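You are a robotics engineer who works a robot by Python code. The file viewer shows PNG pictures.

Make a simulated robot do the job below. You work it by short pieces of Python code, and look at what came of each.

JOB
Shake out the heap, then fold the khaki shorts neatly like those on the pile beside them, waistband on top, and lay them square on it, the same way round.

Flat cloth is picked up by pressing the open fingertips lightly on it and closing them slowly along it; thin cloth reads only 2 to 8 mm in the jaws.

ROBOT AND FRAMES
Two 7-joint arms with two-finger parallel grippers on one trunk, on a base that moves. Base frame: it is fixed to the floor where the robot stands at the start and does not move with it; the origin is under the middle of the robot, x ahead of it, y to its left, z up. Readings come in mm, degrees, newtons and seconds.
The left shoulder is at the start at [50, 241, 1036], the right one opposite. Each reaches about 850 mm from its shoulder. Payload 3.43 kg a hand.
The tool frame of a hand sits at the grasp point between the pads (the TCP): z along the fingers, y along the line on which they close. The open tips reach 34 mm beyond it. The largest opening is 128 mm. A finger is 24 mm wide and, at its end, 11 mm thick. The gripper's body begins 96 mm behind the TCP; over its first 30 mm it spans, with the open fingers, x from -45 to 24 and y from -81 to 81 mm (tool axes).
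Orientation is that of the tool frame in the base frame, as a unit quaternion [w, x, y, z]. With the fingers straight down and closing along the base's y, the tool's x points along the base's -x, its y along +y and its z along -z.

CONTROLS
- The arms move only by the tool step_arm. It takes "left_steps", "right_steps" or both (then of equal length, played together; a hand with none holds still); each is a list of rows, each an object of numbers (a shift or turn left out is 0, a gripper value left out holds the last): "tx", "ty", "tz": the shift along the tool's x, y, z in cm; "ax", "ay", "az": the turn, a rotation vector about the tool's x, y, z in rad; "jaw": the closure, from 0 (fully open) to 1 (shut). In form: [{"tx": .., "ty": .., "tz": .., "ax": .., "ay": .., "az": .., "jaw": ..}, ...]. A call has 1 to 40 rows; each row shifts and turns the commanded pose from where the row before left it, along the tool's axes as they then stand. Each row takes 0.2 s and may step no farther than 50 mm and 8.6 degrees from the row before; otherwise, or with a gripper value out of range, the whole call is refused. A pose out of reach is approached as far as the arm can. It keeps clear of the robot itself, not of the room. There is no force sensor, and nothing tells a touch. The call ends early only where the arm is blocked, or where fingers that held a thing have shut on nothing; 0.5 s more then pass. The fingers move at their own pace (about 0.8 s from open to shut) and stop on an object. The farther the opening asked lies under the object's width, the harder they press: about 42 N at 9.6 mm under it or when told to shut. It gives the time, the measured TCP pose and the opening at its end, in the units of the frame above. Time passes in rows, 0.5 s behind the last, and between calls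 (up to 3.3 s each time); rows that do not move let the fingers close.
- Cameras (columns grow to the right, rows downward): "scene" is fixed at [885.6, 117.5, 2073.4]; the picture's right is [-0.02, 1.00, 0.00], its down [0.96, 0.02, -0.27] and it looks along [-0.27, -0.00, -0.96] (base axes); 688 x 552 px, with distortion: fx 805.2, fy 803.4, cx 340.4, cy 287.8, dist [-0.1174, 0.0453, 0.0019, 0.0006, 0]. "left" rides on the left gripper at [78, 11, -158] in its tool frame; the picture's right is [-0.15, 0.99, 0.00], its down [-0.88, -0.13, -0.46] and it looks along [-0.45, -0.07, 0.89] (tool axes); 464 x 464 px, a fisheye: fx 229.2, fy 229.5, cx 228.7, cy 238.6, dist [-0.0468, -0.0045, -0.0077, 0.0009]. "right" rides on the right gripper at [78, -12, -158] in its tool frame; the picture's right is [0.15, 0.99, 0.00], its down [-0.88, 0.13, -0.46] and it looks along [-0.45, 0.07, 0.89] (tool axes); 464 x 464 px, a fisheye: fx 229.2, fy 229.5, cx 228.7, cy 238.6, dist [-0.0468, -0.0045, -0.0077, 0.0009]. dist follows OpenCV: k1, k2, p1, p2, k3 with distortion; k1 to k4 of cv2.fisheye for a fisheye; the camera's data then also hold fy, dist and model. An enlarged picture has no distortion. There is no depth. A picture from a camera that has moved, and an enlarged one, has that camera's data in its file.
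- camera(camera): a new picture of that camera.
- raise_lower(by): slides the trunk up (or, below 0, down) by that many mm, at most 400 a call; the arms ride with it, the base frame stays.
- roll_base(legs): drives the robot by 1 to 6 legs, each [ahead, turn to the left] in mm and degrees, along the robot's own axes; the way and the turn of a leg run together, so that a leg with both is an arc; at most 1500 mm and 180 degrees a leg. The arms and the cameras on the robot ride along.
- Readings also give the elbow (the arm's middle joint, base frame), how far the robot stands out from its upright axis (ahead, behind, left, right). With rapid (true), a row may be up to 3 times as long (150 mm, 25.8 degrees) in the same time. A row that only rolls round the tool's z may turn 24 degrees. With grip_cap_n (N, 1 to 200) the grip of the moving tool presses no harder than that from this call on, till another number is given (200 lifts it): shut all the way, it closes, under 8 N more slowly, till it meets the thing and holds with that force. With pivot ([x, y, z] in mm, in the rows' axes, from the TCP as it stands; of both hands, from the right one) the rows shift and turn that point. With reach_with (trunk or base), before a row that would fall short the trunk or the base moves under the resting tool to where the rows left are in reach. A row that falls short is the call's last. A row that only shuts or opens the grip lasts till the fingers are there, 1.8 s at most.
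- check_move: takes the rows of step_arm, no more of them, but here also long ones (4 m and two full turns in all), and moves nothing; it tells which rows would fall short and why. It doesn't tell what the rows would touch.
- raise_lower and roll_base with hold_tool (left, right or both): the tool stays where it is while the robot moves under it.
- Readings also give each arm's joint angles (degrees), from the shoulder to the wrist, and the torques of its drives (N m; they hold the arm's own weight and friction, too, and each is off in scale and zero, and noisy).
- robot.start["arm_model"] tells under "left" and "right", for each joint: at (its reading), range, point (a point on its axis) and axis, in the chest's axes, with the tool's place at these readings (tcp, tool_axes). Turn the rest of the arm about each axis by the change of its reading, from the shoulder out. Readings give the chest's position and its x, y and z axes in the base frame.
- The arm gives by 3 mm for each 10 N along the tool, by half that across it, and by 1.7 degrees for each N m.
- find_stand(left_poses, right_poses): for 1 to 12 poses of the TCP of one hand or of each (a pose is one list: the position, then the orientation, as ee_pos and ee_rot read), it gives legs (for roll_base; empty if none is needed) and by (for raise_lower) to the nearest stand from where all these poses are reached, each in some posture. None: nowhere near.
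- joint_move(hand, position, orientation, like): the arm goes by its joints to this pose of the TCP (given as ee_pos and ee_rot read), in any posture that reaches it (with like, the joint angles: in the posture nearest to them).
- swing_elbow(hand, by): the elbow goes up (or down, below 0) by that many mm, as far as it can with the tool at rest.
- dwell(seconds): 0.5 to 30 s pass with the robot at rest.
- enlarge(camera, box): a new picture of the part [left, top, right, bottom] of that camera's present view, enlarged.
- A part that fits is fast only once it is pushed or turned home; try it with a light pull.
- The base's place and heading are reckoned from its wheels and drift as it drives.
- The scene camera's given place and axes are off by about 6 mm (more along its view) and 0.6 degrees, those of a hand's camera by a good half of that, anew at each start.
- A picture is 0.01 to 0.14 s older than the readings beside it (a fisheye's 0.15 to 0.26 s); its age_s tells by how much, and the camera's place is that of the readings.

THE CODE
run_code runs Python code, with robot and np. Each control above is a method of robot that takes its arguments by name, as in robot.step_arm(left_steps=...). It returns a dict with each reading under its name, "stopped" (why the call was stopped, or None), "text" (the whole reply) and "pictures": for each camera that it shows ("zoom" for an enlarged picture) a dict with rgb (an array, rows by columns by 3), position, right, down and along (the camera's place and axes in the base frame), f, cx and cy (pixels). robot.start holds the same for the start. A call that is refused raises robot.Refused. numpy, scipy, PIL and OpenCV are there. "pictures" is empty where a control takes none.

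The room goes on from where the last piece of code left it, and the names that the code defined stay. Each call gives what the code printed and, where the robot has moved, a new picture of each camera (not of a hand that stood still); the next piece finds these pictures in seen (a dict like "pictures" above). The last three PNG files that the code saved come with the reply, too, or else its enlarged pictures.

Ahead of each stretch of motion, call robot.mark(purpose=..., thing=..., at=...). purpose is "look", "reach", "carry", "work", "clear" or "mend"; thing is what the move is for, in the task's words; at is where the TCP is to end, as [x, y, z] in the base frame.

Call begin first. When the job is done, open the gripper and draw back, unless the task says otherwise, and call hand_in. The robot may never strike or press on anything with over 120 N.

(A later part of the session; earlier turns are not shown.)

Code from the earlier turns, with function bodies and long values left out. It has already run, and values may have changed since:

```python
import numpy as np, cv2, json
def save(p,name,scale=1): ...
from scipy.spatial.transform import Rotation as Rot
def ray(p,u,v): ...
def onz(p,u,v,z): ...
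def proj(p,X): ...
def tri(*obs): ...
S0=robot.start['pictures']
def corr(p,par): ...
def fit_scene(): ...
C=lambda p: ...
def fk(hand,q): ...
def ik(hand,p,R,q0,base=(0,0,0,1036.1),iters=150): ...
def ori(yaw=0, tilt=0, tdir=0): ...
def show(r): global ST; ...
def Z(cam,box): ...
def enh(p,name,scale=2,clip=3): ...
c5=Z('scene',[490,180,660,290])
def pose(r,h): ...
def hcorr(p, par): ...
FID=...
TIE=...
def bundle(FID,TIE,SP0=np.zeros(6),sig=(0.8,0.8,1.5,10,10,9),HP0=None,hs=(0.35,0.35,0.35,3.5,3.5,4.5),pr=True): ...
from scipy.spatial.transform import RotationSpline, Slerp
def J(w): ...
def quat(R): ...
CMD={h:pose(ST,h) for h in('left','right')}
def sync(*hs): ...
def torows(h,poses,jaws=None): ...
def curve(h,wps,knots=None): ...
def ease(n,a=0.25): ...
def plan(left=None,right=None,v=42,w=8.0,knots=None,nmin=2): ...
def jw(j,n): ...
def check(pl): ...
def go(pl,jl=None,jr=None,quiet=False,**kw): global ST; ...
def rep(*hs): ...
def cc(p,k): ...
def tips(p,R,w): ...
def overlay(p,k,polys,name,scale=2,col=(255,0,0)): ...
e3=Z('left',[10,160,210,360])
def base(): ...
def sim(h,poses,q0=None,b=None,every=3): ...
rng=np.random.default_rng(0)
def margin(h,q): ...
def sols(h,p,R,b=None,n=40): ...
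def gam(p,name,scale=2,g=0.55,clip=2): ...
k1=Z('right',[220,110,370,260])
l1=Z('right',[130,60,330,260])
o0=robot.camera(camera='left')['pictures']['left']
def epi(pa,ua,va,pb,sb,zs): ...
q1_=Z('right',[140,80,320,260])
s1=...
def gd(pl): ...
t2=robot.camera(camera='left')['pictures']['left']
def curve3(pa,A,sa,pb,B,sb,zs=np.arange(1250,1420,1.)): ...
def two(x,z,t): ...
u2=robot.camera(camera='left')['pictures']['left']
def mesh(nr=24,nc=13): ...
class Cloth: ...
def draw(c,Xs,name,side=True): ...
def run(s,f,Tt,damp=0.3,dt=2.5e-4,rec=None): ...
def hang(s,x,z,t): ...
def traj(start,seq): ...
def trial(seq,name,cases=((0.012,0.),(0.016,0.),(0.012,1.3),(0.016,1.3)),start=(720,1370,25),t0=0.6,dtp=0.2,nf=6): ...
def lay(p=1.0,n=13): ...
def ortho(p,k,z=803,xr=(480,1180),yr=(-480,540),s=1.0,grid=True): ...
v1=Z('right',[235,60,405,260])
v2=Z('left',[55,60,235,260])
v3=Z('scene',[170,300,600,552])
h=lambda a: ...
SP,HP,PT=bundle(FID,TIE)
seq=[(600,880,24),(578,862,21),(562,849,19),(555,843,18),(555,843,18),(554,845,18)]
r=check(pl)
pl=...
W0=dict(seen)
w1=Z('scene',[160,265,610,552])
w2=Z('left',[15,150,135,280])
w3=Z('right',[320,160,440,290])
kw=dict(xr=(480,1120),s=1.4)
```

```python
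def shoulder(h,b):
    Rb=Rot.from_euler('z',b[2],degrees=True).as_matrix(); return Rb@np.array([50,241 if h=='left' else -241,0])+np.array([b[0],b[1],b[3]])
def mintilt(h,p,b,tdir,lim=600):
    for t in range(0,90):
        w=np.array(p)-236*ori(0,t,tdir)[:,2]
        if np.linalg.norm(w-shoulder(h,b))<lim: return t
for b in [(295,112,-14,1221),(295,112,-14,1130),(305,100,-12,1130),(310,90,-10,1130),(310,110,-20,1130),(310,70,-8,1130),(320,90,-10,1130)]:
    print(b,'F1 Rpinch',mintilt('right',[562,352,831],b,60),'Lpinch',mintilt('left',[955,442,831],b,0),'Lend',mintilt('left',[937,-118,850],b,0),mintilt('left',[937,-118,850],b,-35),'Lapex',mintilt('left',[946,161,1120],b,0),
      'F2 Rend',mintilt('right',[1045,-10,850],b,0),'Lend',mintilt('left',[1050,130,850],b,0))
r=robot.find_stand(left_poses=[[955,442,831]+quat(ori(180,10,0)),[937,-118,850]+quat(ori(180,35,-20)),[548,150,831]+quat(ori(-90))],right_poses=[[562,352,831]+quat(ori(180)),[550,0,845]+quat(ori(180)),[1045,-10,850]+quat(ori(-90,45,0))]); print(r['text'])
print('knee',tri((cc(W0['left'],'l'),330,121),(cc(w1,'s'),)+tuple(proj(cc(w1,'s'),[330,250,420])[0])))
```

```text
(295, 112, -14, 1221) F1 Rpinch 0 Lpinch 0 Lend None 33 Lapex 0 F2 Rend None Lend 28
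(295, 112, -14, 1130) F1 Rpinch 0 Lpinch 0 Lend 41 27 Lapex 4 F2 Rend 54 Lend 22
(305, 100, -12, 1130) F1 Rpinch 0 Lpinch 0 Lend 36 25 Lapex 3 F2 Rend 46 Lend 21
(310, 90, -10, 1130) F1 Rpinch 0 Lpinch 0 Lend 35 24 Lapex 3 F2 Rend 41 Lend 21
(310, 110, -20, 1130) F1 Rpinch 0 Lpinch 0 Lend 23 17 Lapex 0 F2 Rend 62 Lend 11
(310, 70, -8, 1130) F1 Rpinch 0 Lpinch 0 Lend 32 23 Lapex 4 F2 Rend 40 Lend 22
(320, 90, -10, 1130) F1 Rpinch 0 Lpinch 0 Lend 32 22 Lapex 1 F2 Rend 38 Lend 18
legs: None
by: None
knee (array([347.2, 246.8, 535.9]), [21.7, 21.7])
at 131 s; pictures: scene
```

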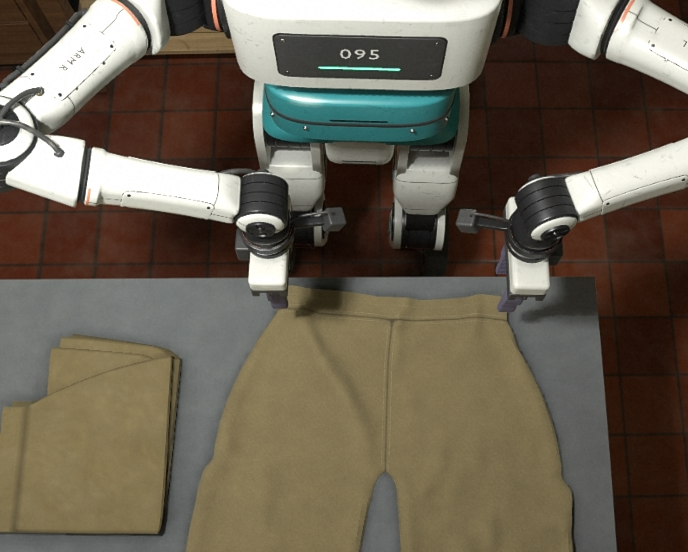

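```python
def reach(h,p,R,b,q0,n=8):
    best=None
    for i in range(n):
        q,e=ik(h,p,R,np.array(q0,float)+(rng.normal(0,20,7) if i else 0),b,120)
        if best is None or e<best[1]-0.3: best=(q,e)
        if e<0.6: break
    return np.round(best[0]).astype(int).tolist(),round(best[1],1)
qR=[90,10,-110,80,-50,70,60]; qL=[90,20,-100,50,-70,70,30]
for b in [(298,100,17,1221),(298,100,20,1221),(298,125,15,1221),(298,125,15,1130)]:
    print(b); print('  Rpinch',reach('right',[568,354,831],ori(180),b,qR))
    for t in (15,22,28): print('  Lpinch',t,reach('left',[950,442,831],ori(180,t,0),b,qL))
    print('  Lapex',reach('left',[946,200,1090],ori(180,25,0),b,qL),reach('left',[946,200,1090],ori(180,35,0),b,qL))
for b in [(298,100,-15,1221),(298,125,-20,1221),(298,125,-28,1221),(298,125,-20,1130)]:
    print(b); print('  Rapex',reach('right',[562,190,1010],ori(180),b,qR),'Rend',reach('right',[556,0,850],ori(180,15,90),b,qR))
    for t,td in ((25,0),(25,-25),(32,-25),(40,-25)): print('  Lend',t,td,reach('left',[937,-118,850],ori(180,t,td),b,qL))
```

```text
(298, 100, 17, 1221)
  Rpinch ([84, -21, -115, 72, -88, 67, 111], np.float64(0.2))
  Lpinch 15 ([76, -1, -105, 14, -79, 54, -2], np.float64(22.5))
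  Lpinch 22 ([74, -4, -102, 8, -79, 50, -7], np.float64(5.3))
  Lpinch 28 ([76, 7, -106, 30, -86, 42, 8], np.float64(0.3))
  Lapex ([104, -15, -103, 34, -82, 71, 33], np.float64(0.1)) ([107, -6, -107, 56, -92, 60, 49], np.float64(0.1))
(298, 100, 20, 1221)
  Rpinch ([92, -21, -122, 75, -79, 59, 113], np.float64(0.5))
  Lpinch 15 ([76, -4, -105, 14, -80, 53, -1], np.float64(31.6))
  Lpinch 22 ([74, -9, -106, 4, -74, 49, -9], np.float64(14.8))
  Lpinch 28 ([73, -6, -100, 8, -80, 44, -8], np.float64(1.0))
  Lapex ([99, -21, -90, 25, -94, 74, 28], np.float64(2.0)) ([105, -11, -106, 50, -91, 59, 46], np.float64(0.3))
(298, 125, 15, 1221)
  Rpinch ([89, -21, -119, 78, -84, 61, 112], np.float64(0.1))
  Lpinch 15 ([75, -6, -111, 4, -70, 57, -5], np.float64(13.8))
  Lpinch 22 ([76, 3, -105, 22, -83, 49, 6], np.float64(0.2))
  Lpinch 28 ([78, 11, -109, 39, -90, 40, 19], np.float64(0.4))
  Lapex ([104, -15, -104, 35, -82, 71, 36], np.float64(0.2)) ([107, -7, -107, 56, -92, 60, 52], np.float64(0.2))
(298, 125, 15, 1130)
  Rpinch ([108, -21, -117, 84, -66, 60, 109], np.float64(0.1))
  Lpinch 15 ([84, -5, -103, 8, -78, 67, -3], np.float64(1.4))
  Lpinch 22 ([88, 11, -106, 40, -84, 56, 15], np.float64(0.1))
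  Lpinch 28 ([89, 16, -109, 51, -90, 48, 24], np.float64(0.5))
  Lapex ([109, -21, -90, 19, -88, 81, 26], np.float64(3.2)) ([114, -9, -102, 47, -86, 68, 44], np.float64(0.1))
(298, 100, -15, 1221)
  Rapex ([120, -20, -102, 96, -62, 66, 92], np.float64(0.3)) Rend ([100, 17, -131, 125, -106, 38, 94], np.float64(0.1))
  Lend 25 0 ([73, -21, -90, 16, -123, 60, 62], np.float64(16.5))
  Lend 25 -25 ([76, -20, -113, 14, -88, 51, 55], np.float64(0.4))
  Lend 32 -25 ([81, -11, -119, 37, -100, 43, 78], np.float64(0.2))
  Lend 40 -25 ([82, -7, -123, 48, -118, 39, 99], np.float64(0.2))
(298, 125, -20, 1221)
  Rapex ([120, -20, -102, 98, -63, 66, 89], np.float64(0.2)) Rend ([99, 19, -130, 122, -101, 39, 83], np.float64(0.2))
  Lend 25 0 ([73, -21, -91, 11, -120, 59, 62], np.float64(13.8))
  Lend 25 -25 ([78, -14, -115, 21, -90, 51, 63], np.float64(0.3))
  Lend 32 -25 ([82, -8, -120, 39, -101, 44, 83], np.float64(0.3))
  Lend 40 -25 ([83, -5, -123, 50, -119, 41, 102], np.float64(0.0))
(298, 125, -28, 1221)
  Rapex ([99, -21, -90, 96, -82, 83, 89], np.float64(12.1)) Rend ([97, 12, -126, 115, -93, 41, 72], np.float64(0.2))
  Lend 25 0 ([82, -6, -121, 32, -94, 59, 76], np.float64(0.4))
  Lend 25 -25 ([85, 4, -119, 48, -96, 49, 82], np.float64(0.5))
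  Lend 32 -25 ([86, 7, -122, 57, -109, 45, 97], np.float64(0.0))
  Lend 40 -25 ([86, 9, -123, 64, -127, 45, 113], np.float64(0.0))
(298, 125, -20, 1130)
  Rapex ([127, -16, -93, 94, -54, 76, 84], np.float64(0.0)) Rend ([109, 24, -120, 128, -85, 48, 76], np.float64(0.2))
  Lend 25 0 ([84, -21, -99, 14, -107, 69, 60], np.float64(2.5))
  Lend 25 -25 ([91, -7, -113, 38, -89, 58, 70], np.float64(0.3))
  Lend 32 -25 ([93, -3, -117, 51, -98, 51, 84], np.float64(0.1))
  Lend 40 -25 ([94, 0, -120, 61, -113, 47, 100], np.float64(0.1))
at 131 s; pictures: none, as the robot has not moved
```

```python
robot.mark(purpose='reach',thing='left side of the khaki shorts, waist and hem corners',at=[950,442,831])
ST=robot.roll_base(legs=[[88,14]]); sync(); rep(); print(ST['stopped'])
```

```text
left pos [580.7 425.1 960.3] err [0. 0. 0.] aerr 0.0 w 47.9 q [106.5, 59.4, -114.3, 134.2, -95.8, 75.4, -14.9] elbow [395.0, 663.0, 1263.0]
right pos [663.7 103.  961.1] err [0. 0. 0.] aerr 0.0 w 47.9 q [109.8, 31.5, -115.8, 126.8, -90.4, 68.1, 1.6] elbow [691.0, -178.0, 1307.0]
t 132.1 chest [299.4, 127.2, 1221.9] base [296.1, 126.0, 13.4]
None
at 132 s; pictures: scene, right, left
```

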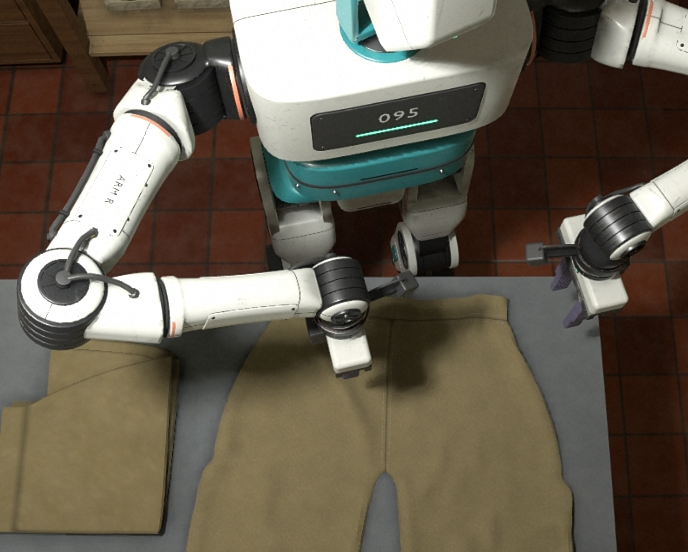

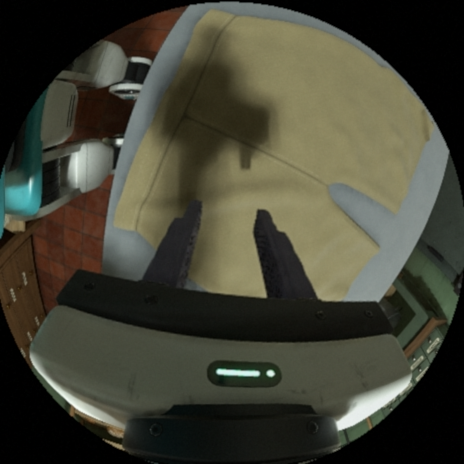

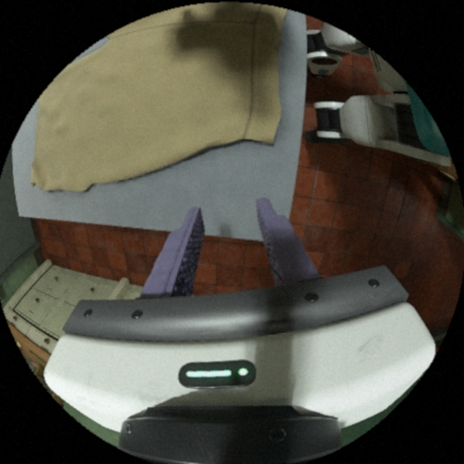

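```python
RFL=ori(180,23,0); RFR=ori(-182)
pl=plan(left=[([925,441,905],RFL)],right=[([568,352,900],RFR)],v=42); r=check(pl)
_=sim('left',pl['left'],every=6); _=sim('right',pl['right'],every=6)
if 'every row is in reach' in r['text']:
    go(pl,jl=J(56),jr=J(56))
```

```text
17 rows; every row is in reach
0 [106.0, 59.0, -114.0, 133.0, -96.0, 75.0, -14.0] e0.1
6 [99.0, 48.0, -111.0, 110.0, -96.0, 65.0, 3.0] e0.5
12 [91.0, 31.0, -107.0, 76.0, -96.0, 56.0, 22.0] e0.0
16 [87.0, 21.0, -105.0, 58.0, -94.0, 54.0, 27.0] e0.3
0 [109.0, 30.0, -116.0, 126.0, -90.0, 68.0, 5.0] e0.2
6 [104.0, 10.0, -112.0, 114.0, -88.0, 68.0, 52.0] e0.0
12 [98.0, -11.0, -110.0, 93.0, -83.0, 69.0, 98.0] e0.0
16 [95.0, -19.0, -111.0, 83.0, -82.0, 69.0, 114.0] e0.1
left pos [924.8 440.4 904.5] err [-0.2 -0.6 -0.5] aerr 0.4 w 56.0 q [86.4, 20.9, -104.8, 57.0, -94.2, 53.8, 27.0] elbow [557.0, 532.0, 1198.9]
right pos [567.8 351.9 900.1] err [-0.2 -0.1  0.1] aerr 0.2 w 55.6 q [77.7, -14.8, -95.3, 82.6, -101.7, 86.6, 113.8] elbow [661.0, 67.0, 1158.0]
t 136.6 chest [299.4, 126.9, 1223.2] base [296.5, 126.0, 13.4]
at 137 s; pictures: scene, right, left
```

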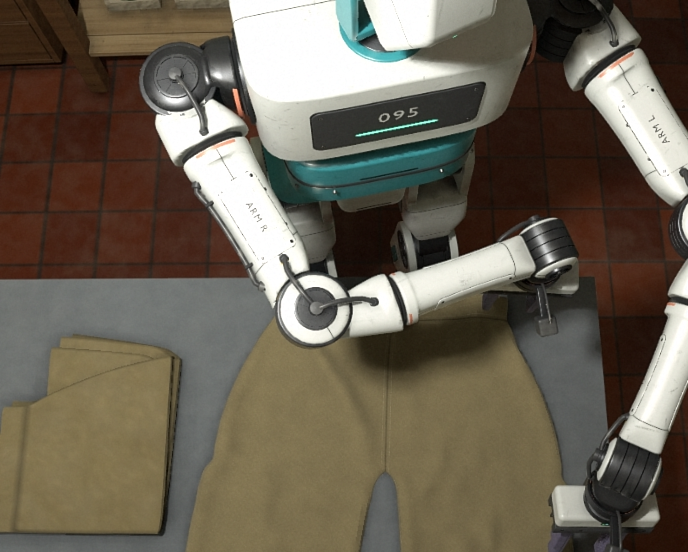

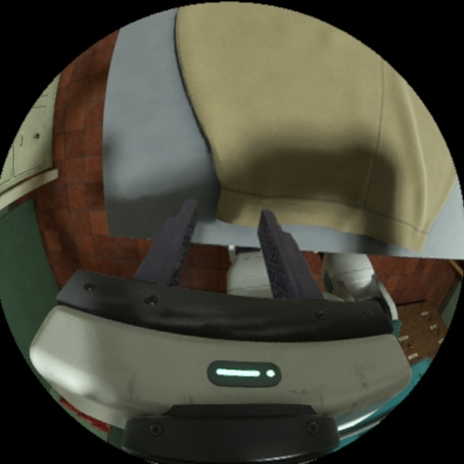

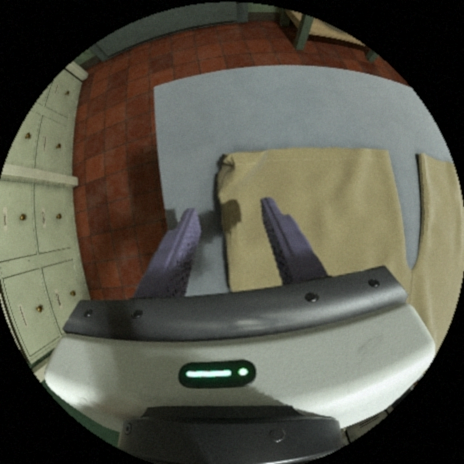

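```python
X0=dict(seen)
x1=Z('left',[185,125,295,235]); x2=Z('right',[175,150,285,260])
gam(x1,'x1.png',2,0.8)
save(np.hstack([ortho(X0['left'],'l',z=805,xr=(800,1180),yr=(100,540),s=1.6),ortho(X0['right'],'r',z=805,xr=(480,860),yr=(100,540),s=1.6)]),'x3.png')
gam(x2,'x2.png',2,0.7)
```

```text
at 137 s; pictures: x1.png, x3.png, x2.png
```

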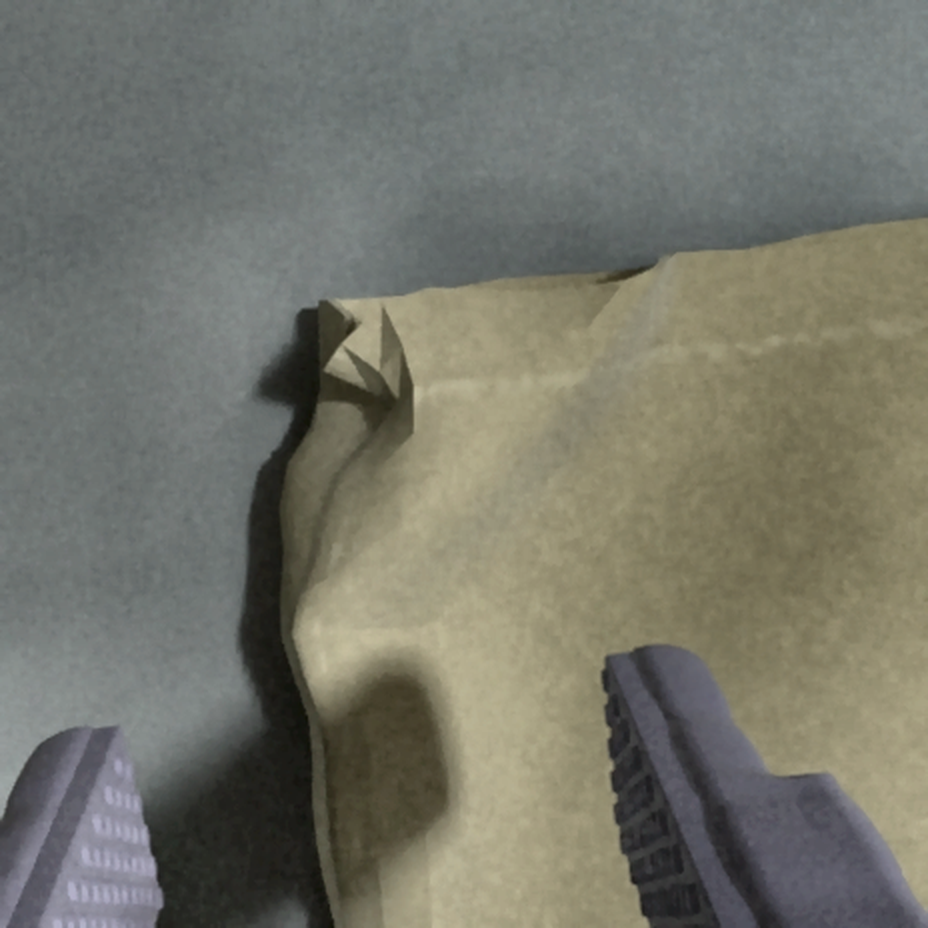

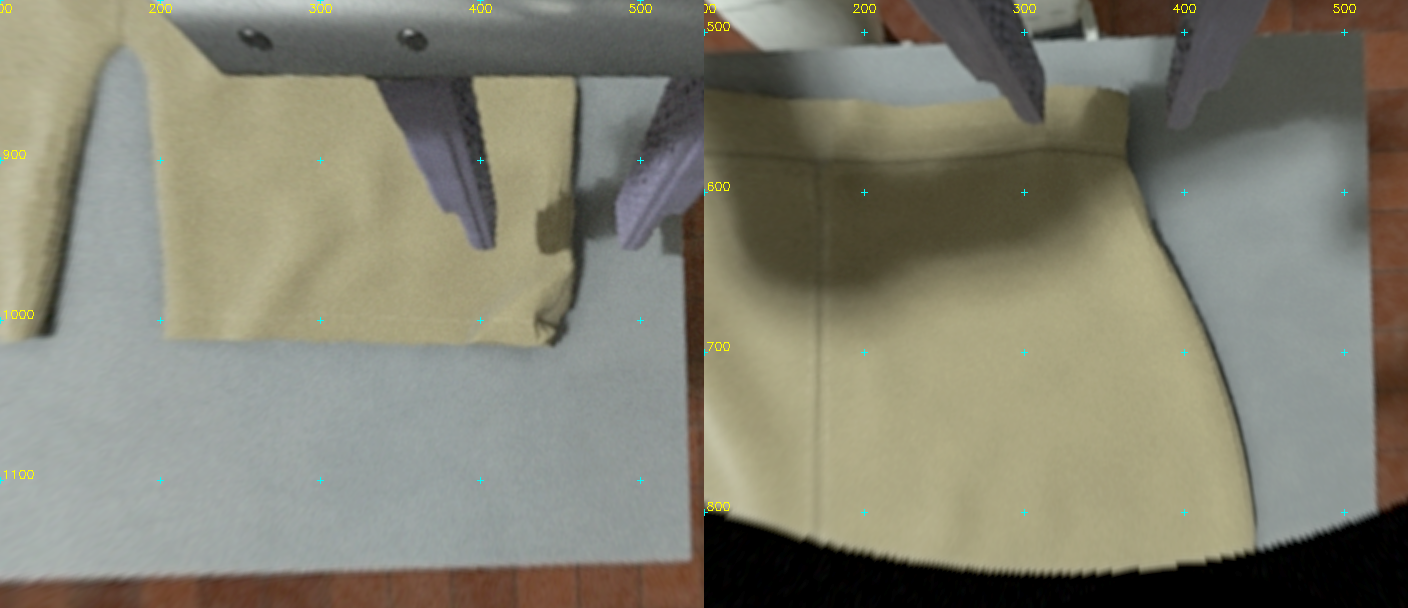

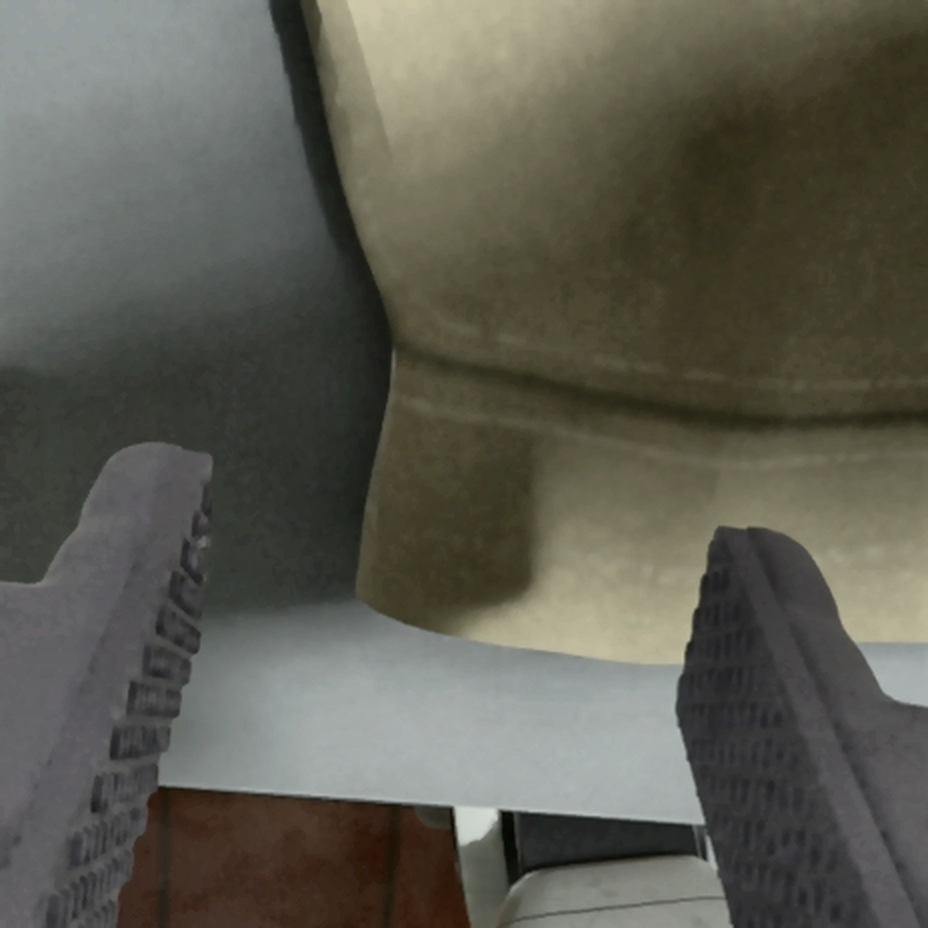

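```python
y1=Z('left',[125,60,195,130]); y2=Z('right',[85,200,145,260]); y3=Z('right',[330,175,400,245]); y4=Z('left',[380,230,440,290]); y5=Z('scene',[340,290,440,500])
save(np.vstack([np.hstack([y1['rgb'],y2['rgb']]),np.hstack([y3['rgb'],y4['rgb']])]),'y.png'); save(y5,'y5.png')
```

```text
at 137 s; pictures: y.png, y5.png
```

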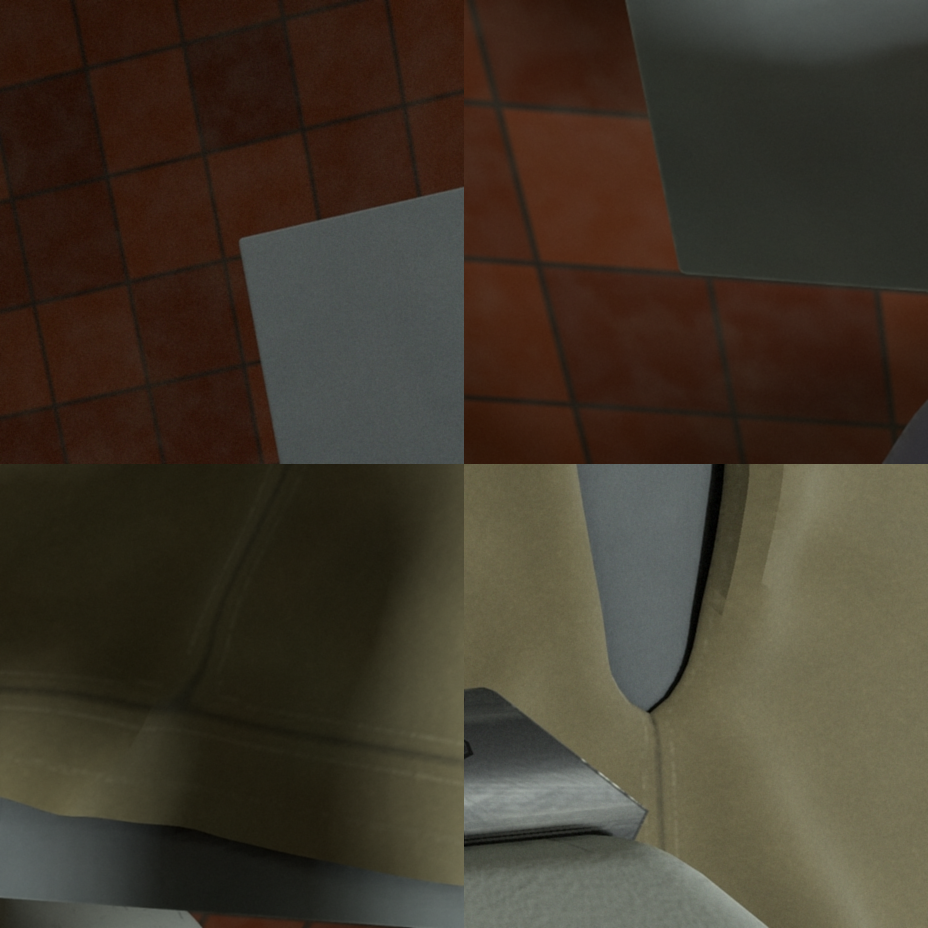

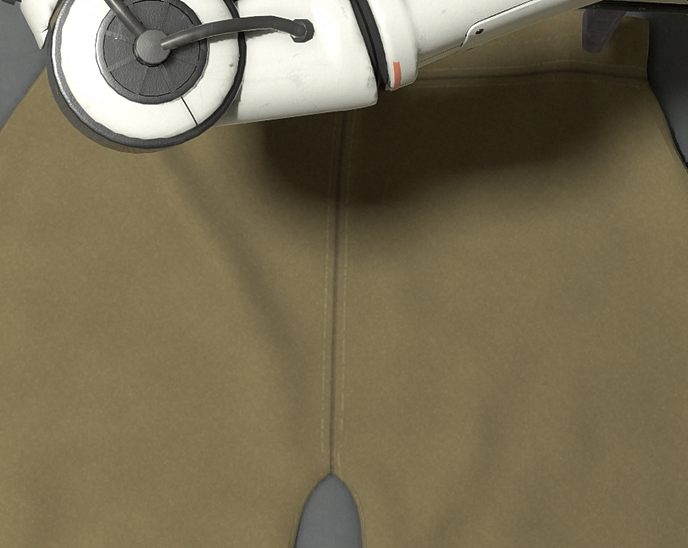

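```python
print('far corner',onz(cc(y1,'l'),240,239,797),'was',PT['farcorner'])
print('near corner',onz(cc(y2,'r'),680-464,273,797),'was',PT['corner'],onz(cc(c5,'s'),626/1.5,660/1.5,797))
for z in(800,803): print(z,'T',onz(cc(y3,'r'),183,702-464,z),'crotch',onz(cc(y4,'l'),650-464,711-464,z),'scene crotch',onz(cc(y5,'s'),331,473,z))
print('scene T', 480+146/1.4, -300+664/1.4)
```

```text
far corner [1155.2  533.3  797. ] was [1156.2  526.8  798.5]
near corner [494.  516.1 797. ] was [497.8 513.1 795.3] [498.4 512.3 797. ]
800 T [581.2 166.5 800. ] crotch [826.5 171.9 800. ] scene crotch [823.  165.6 800. ]
803 T [582.  168.8 803. ] crotch [827.7 174.8 803. ] scene crotch [823.2 165.5 803. ]
scene T 584.2857142857143 174.28571428571433
at 137 s; pictures: none, as the robot has not moved
```

```python
def shift_scene(dth,dx,dy,about):
    global SP
    R=Rot.from_euler('z',dth,degrees=True); p=S0['scene']['position']+SP[3:]; a=np.array([about[0],about[1],0.])
    p2=R.apply(p-a)+a+[dx,dy,0]; rv=np.degrees((R*Rot.from_rotvec(np.radians(SP[:3]))).as_rotvec())
    SP=np.r_[rv,p2-S0['scene']['position']]
shift_scene(0.35,0,2,(300,126))
RFL=ori(180,24,0); RFR=ori(-181)
pl=plan(left=[([957,443,831],RFL)],right=[([566,349,829.5],RFR)],v=22); r=check(pl)
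if 'every row is in reach' in r['text']:
    t_before=(ST['left_joint torques'],ST['right_joint torques'])
    go(pl,jl=J(56),jr=J(56)); print(t_before,ST['left_joint torques'],ST['right_joint torques'])
    z1_=Z('left',[165,150,295,280]); z2_=Z('right',[165,150,295,280]); gam(np.hstack([z1_['rgb'],z2_['rgb']]),'z.png',1.6,0.7)
```

```text
5 rows; every row is in reach
left pos [956.4 442.9 837.2] err [-0.6 -0.1  6.2] aerr 0.3 w 56.0 q [76.0, 8.1, -101.0, 29.6, -89.9, 47.8, 10.8] elbow [577.0, 467.0, 1145.0]
right pos [566.1 350.  836.8] err [0.1 1.  7.3] aerr 0.6 w 55.6 q [71.7, -15.8, -101.5, 77.6, -106.1, 80.9, 111.3] elbow [649.0, 69.0, 1128.0]
t 138.1 chest [297.4, 126.1, 1223.7] base [296.4, 126.0, 13.4]
([17.62, 0.82, 5.08, -0.36, -0.29, -0.52, 0.03], [11.25, -1.83, 5.99, 1.76, -0.14, 0.05, 0.0]) [12.98, 0.4, 1.71, -0.13, -0.25, -0.44, -0.04] [6.68, -2.34, 1.42, 0.97, 0.26, -0.22, -0.02]
at 138 s; pictures: scene, right, left, z.png
```

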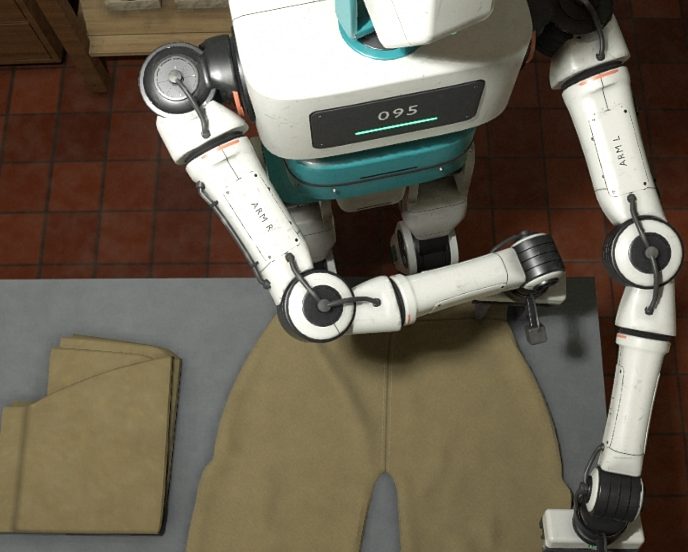

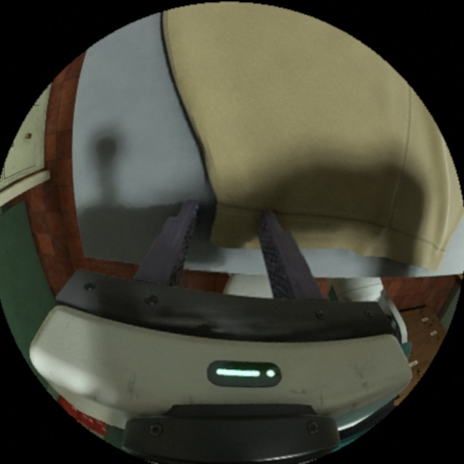

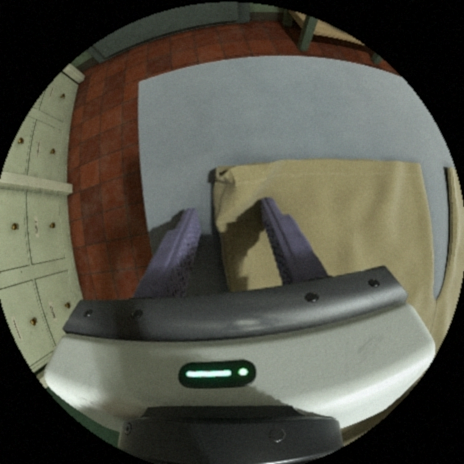

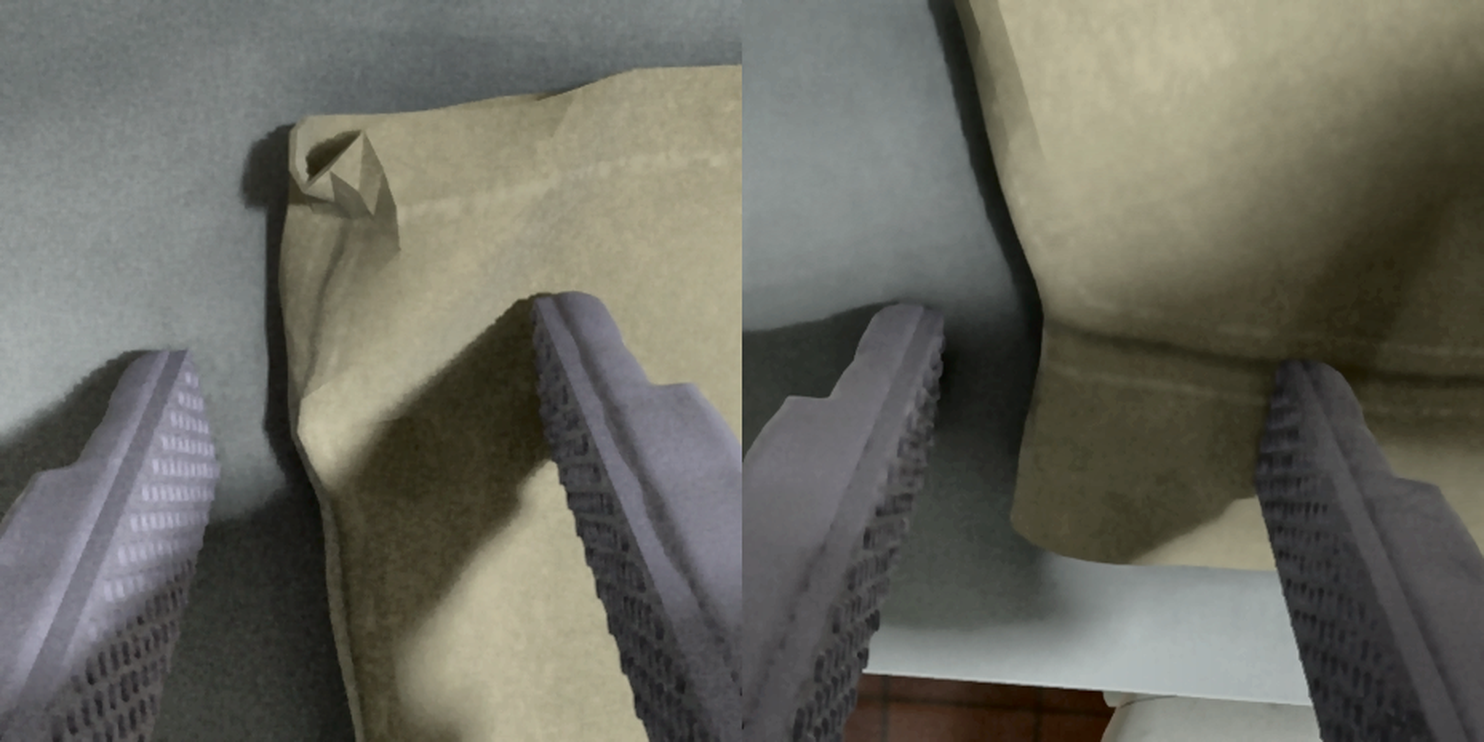

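```python
robot.mark(purpose='work',thing='fold the khaki shorts leg on leg',at=[945,-105,850])
def pinch(hs,w0,dirs,zs,frac=0.85,n=8):
    # close from w0 while the hand follows the closing toward the inner finger (dirs)
    ws=list(np.linspace(w0,0,n+1)[1:])+[0,0]; pl={}
    for h in hs:
        p,R=CMD[h]; p=p.copy(); p[2]=zs[h]; wl=[w0]+ws[:-1]
        pl[h]=[(p+np.array(dirs[h],float)*frac*(w0-max(w,4))/2,R) for w in wl]
    return pl,[J(w) for w in ws]
pl,j=pinch(('left','right'),56,{'left':[0,-1,0],'right':[0,-1,0]},{'left':834,'right':833.5})
go(pl,jl=j,jr=j)
z1_=Z('left',[165,150,295,280]); z2_=Z('right',[165,150,295,280]); gam(np.hstack([z1_['rgb'],z2_['rgb']]),'z.png',1.6,0.7)
```

```text
left pos [957.5 424.4 837.4] err [0.5 3.5 3.4] aerr 0.5 w 3.1 q [76.6, 7.0, -102.6, 31.7, -92.0, 48.1, 15.7] elbow [580.0, 461.0, 1147.0]
right pos [566.9 329.2 837.4] err [0.9 2.3 3.9] aerr 0.6 w 7.0 q [72.2, -11.0, -101.8, 84.9, -107.1, 80.1, 113.6] elbow [663.0, 47.0, 1128.0]
t 140.4 chest [298.4, 126.9, 1223.3] base [296.5, 126.0, 13.4]
at 140 s; pictures: scene, right, left, z.png
```

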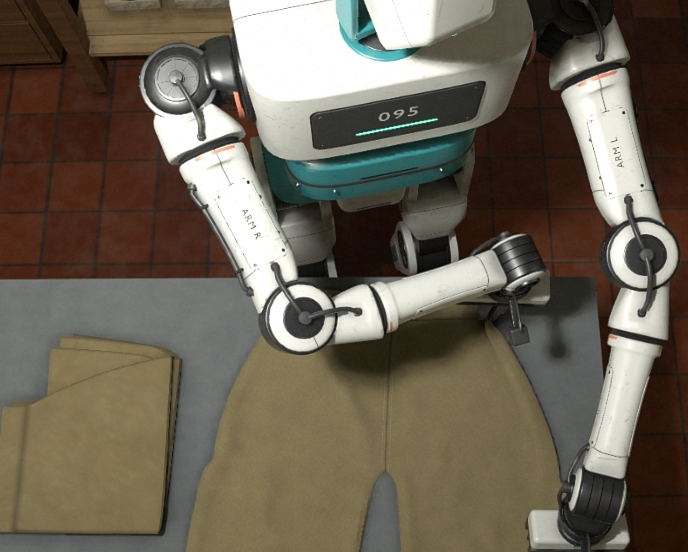

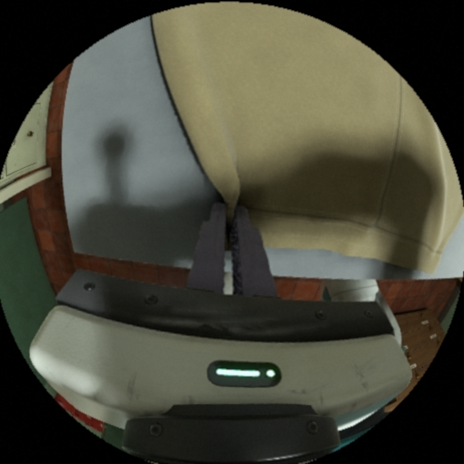

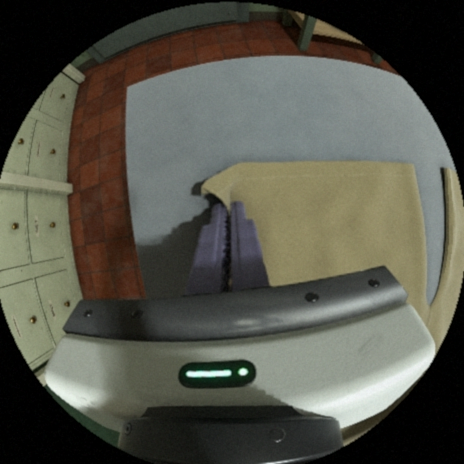

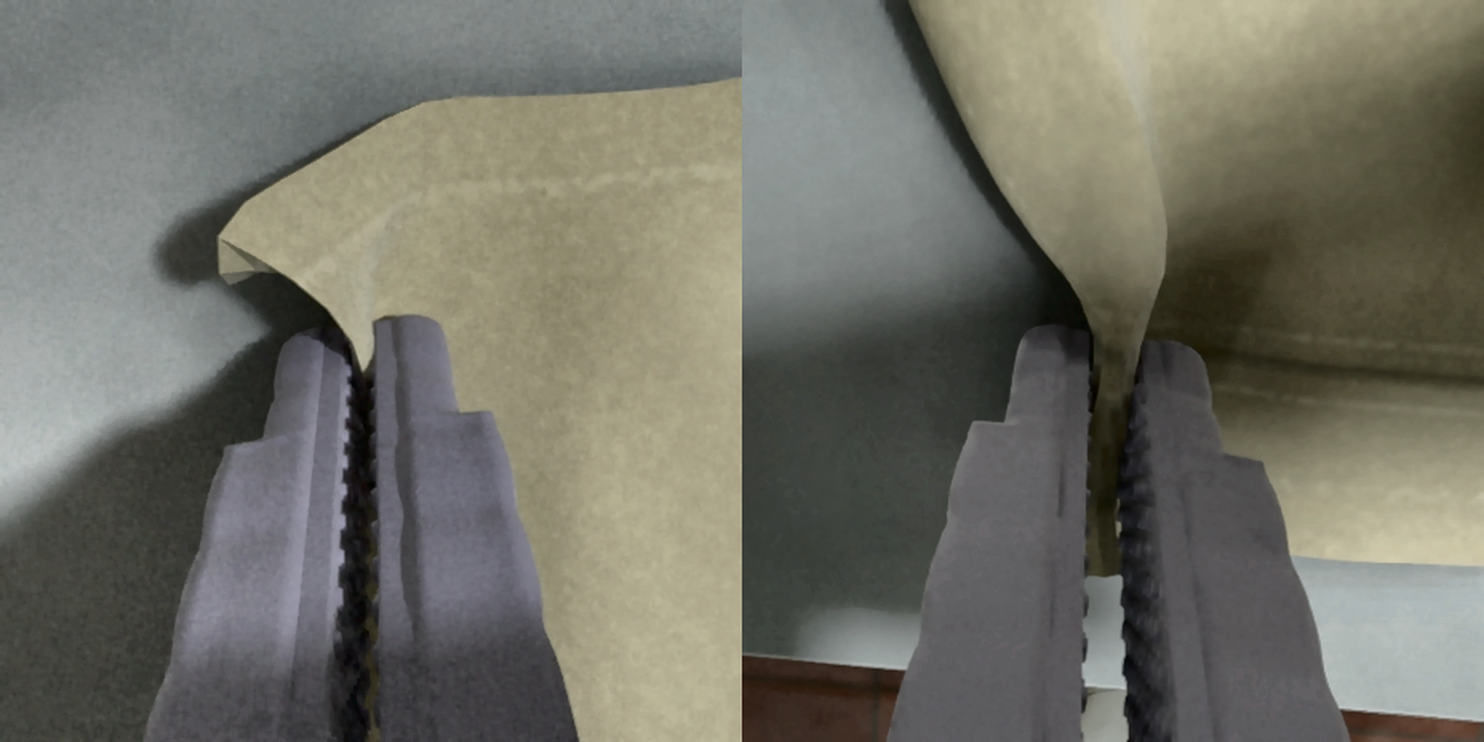

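```python
def slerp(Ra,Rb,s): return Slerp([0,1],Rot.from_matrix([Ra,Rb]))(s).as_matrix()
def arcL(phi,R):
    s=(1-np.cos(np.radians(phi)))/2; y0,y1=424.,-83.; r=(y0-y1)/2
    tip=np.array([971-13*s,y0+(y1-y0)*s,806+9*s+(r-22)*np.sin(np.radians(phi))**1.15]); return tip-34*R[:,2],R
def arcR(phi,R):
    s=(1-np.cos(np.radians(phi)))/2; y0,y1=329.,34.; r=(y0-y1)/2
    tip=np.array([566.5-7.5*s,y0+(y1-y0)*s,803+9*s+(r-16)*np.sin(np.radians(phi))**1.15]); return tip-34*R[:,2],R
RLa=ori(180,31,0); RRa=ori(-181,6,90)
e=ease(12); pl={'left':[arcL(82*s,slerp(RFL,RLa,s)) for s in e],'right':[arcR(82*s+18*s**3,slerp(RFR,RRa,s)) for s in e]}
td=lambda pl:[int(np.linalg.norm(a+34*Ra[:,2]-b_-34*Rb_[:,2])) for (a,Ra),(b_,Rb_) in zip(pl['left'],pl['right'])]
print(td(pl)); r=check(pl); ql,_=sim('left',pl['left'],every=11); qr,_=sim('right',pl['right'],every=11)
for th in(0,-10,-22):
    b=(298,126,th,1222); ql,e1_=ik('left',*pl['left'][-1],ql,b); qr,e2_=ik('right',*pl['right'][-1],qr,b); print(th,ql.round(),round(e1_,1),qr.round(),round(e2_,1),'R elbow',fk('right',qr)[2][3].round())
RLe=ori(180,31,-15); RRe=ori(-182,14,90)
e=ease(14); pl2={'left':[arcL(82+98*s,slerp(RLa,RLe,s)) for s in e],'right':[arcR(180-80*(1-s)**1.0,slerp(RRa,RRe,s)) for s in e]}
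print(td(pl2)); _=sim('left',pl2['left'],ql,b,every=4); _=sim('right',pl2['right'],qr,b,every=4)
```

```text
[415, 415, 415, 415, 414, 414, 414, 415, 415, 416, 418, 418]
12 rows; every row is in reach
0 [77.0, 8.0, -103.0, 34.0, -92.0, 48.0, 16.0] e0.3
11 [101.0, -5.0, -101.0, 53.0, -97.0, 65.0, 49.0] e0.3
0 [73.0, -11.0, -101.0, 85.0, -107.0, 81.0, 114.0] e0.1
11 [83.0, 24.0, -88.0, 134.0, -98.0, 88.0, 124.0] e0.4
0 [ 105.   17. -105.   75. -100.   67.   62.] 0.0 [ 84.  12. -89. 124. -97.  88. 113.] 0.5 R elbow [ 356. -284.  -32.]
-10 [ 109.   33. -108.   89. -103.   70.   69.] 0.0 [ 84.   3. -89. 116. -96.  87. 104.] 0.1 R elbow [ 359. -236.  -31.]
-22 [ 114.   52. -112.  102. -107.   74.   74.] 0.1 [ 84.  -8. -89. 108. -95.  87.  94.] 0.2 R elbow [ 353. -179.  -30.]
[418, 418, 417, 417, 416, 415, 415, 415, 415, 415, 415, 415, 415, 415]
0 [113.0, 50.0, -112.0, 101.0, -106.0, 74.0, 75.0] e0.3
4 [107.0, 31.0, -109.0, 89.0, -105.0, 72.0, 83.0] e0.0
8 [94.0, 11.0, -111.0, 68.0, -110.0, 64.0, 88.0] e0.1
12 [82.0, 2.0, -113.0, 51.0, -114.0, 53.0, 88.0] e0.5
13 [81.0, 1.0, -113.0, 50.0, -114.0, 52.0, 88.0] e0.2
0 [84.0, -7.0, -89.0, 108.0, -95.0, 87.0, 94.0] e0.1
4 [81.0, 6.0, -91.0, 117.0, -99.0, 83.0, 90.0] e0.0
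8 [76.0, 18.0, -97.0, 120.0, -105.0, 76.0, 83.0] e0.0
12 [71.0, 23.0, -101.0, 118.0, -111.0, 70.0, 78.0] e0.1
13 [70.0, 23.0, -101.0, 118.0, -111.0, 69.0, 77.0] e0.0
at 140 s; pictures: scene
```

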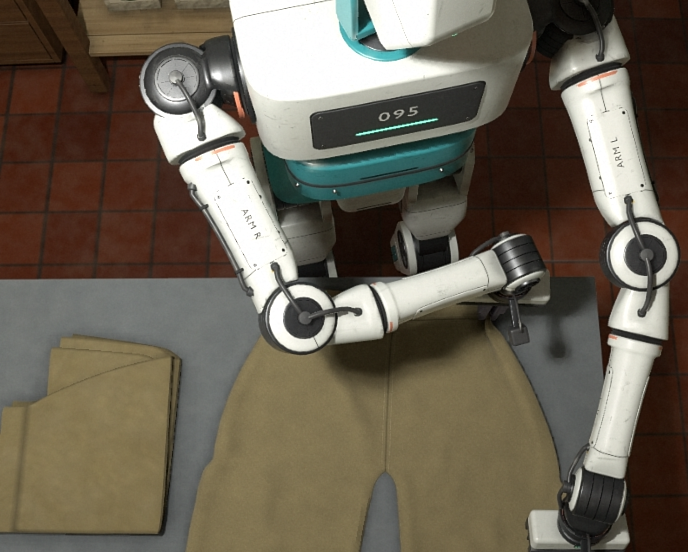

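```python
go(pl)
for th in(-12,-15,-18,-22):
    b=(297,126,th,1222); print(th,reach('left',*pl2['left'][-1],b,[81,1,-113,50,-114,52,88]),'F2R',[ (t,reach('right',[1040,0,850],ori(-90,t,0),(297,126,th,1100),[80,10,-110,30,-90,30,0],3)[1]) for t in (40,48,56)])
```

```text
left pos [ 948.2  206.3 1067.6] err [ 0.3  0.5 -0.3] aerr 0.2 w 3.1 q [101.8, -5.2, -101.8, 53.3, -95.8, 65.3, 48.8] elbow [596.0, 397.0, 1280.0]
right pos [562.3 152.4 971.9] err [0.2 0.1 0.6] aerr 0.3 w 7.0 q [83.1, 23.9, -87.8, 134.3, -98.3, 89.1, 124.8] elbow [711.0, -132.0, 1188.0]
t 143.3 chest [299.5, 127.1, 1221.7] base [296.5, 126.0, 13.4]
-12 ([72, -21, -96, 17, -119, 51, 63], np.float64(1.0)) F2R [(40, np.float64(0.4)), (48, np.float64(0.4)), (56, np.float64(0.3))]
-15 ([77, -13, -111, 31, -110, 50, 74], np.float64(0.1)) F2R [(40, np.float64(7.6)), (48, np.float64(0.2)), (56, np.float64(0.2))]
-18 ([79, -6, -112, 40, -112, 51, 81], np.float64(0.5)) F2R [(40, np.float64(18.2)), (48, np.float64(3.0)), (56, np.float64(0.4))]
-22 ([81, 1, -113, 50, -114, 52, 87], np.float64(0.1)) F2R [(40, np.float64(33.7)), (48, np.float64(19.3)), (56, np.float64(7.3))]
at 143 s; pictures: scene, right, left
```

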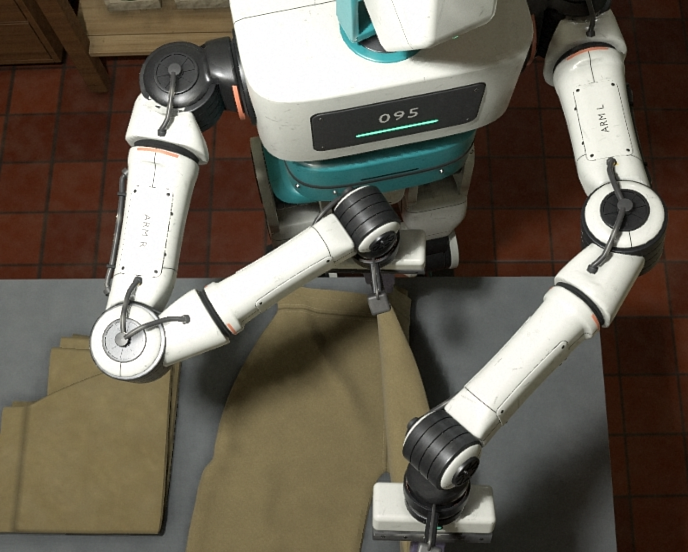

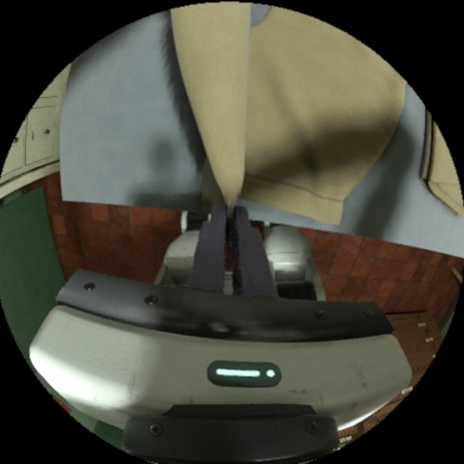

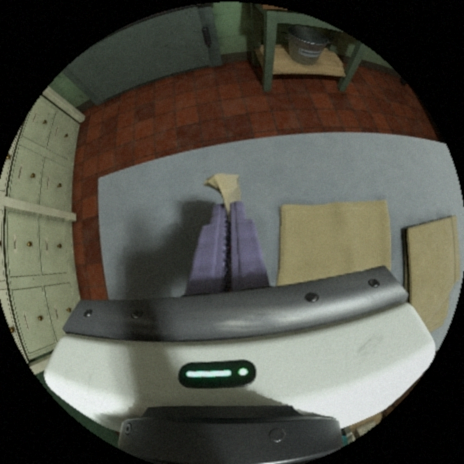

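```python
ST=robot.roll_base(legs=[[0,-29]],hold_tool='both'); print(ST['stopped']); rep(); sync()
```

```text
None
left pos [ 949.5  201.4 1066.9] err [ 1.6 -4.4 -1. ] aerr 0.5 w 3.1 q [110.5, 41.6, -109.8, 95.2, -105.0, 71.7, 72.0] elbow [689.0, 466.0, 1301.0]
right pos [562.9 150.6 971.2] err [ 0.8 -1.7 -0.1] aerr 0.8 w 7.0 q [83.6, -2.0, -88.7, 112.5, -96.5, 87.9, 100.0] elbow [585.0, -173.0, 1188.0]
t 149.8 chest [299.5, 127.0, 1221.8] base [301.4, 127.2, -15.9]
at 150 s; pictures: scene, left
```

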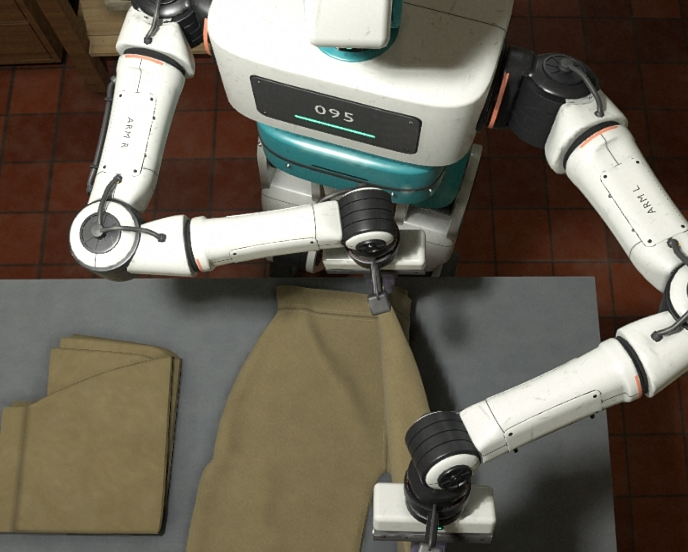

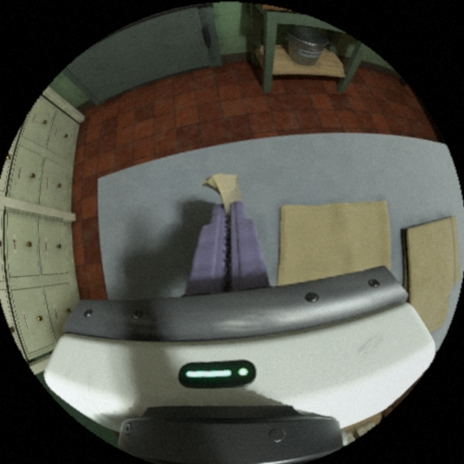

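```python
shift_scene(-0.43,0.6,0,(300,127))
A1=robot.camera(camera='right')['pictures']['right']; A2=Z('left',[265,170,415,300]); A3=Z('scene',[160,265,460,552])
kw=dict(xr=(480,1060),yr=(-220,240),s=1.15,z=805)
save(np.hstack([ortho(A3,'s',**kw),ortho(A1,'r',**kw),ortho(A2,'l',**kw)]),'a.png')
```

```text
at 151 s; pictures: a.png
```

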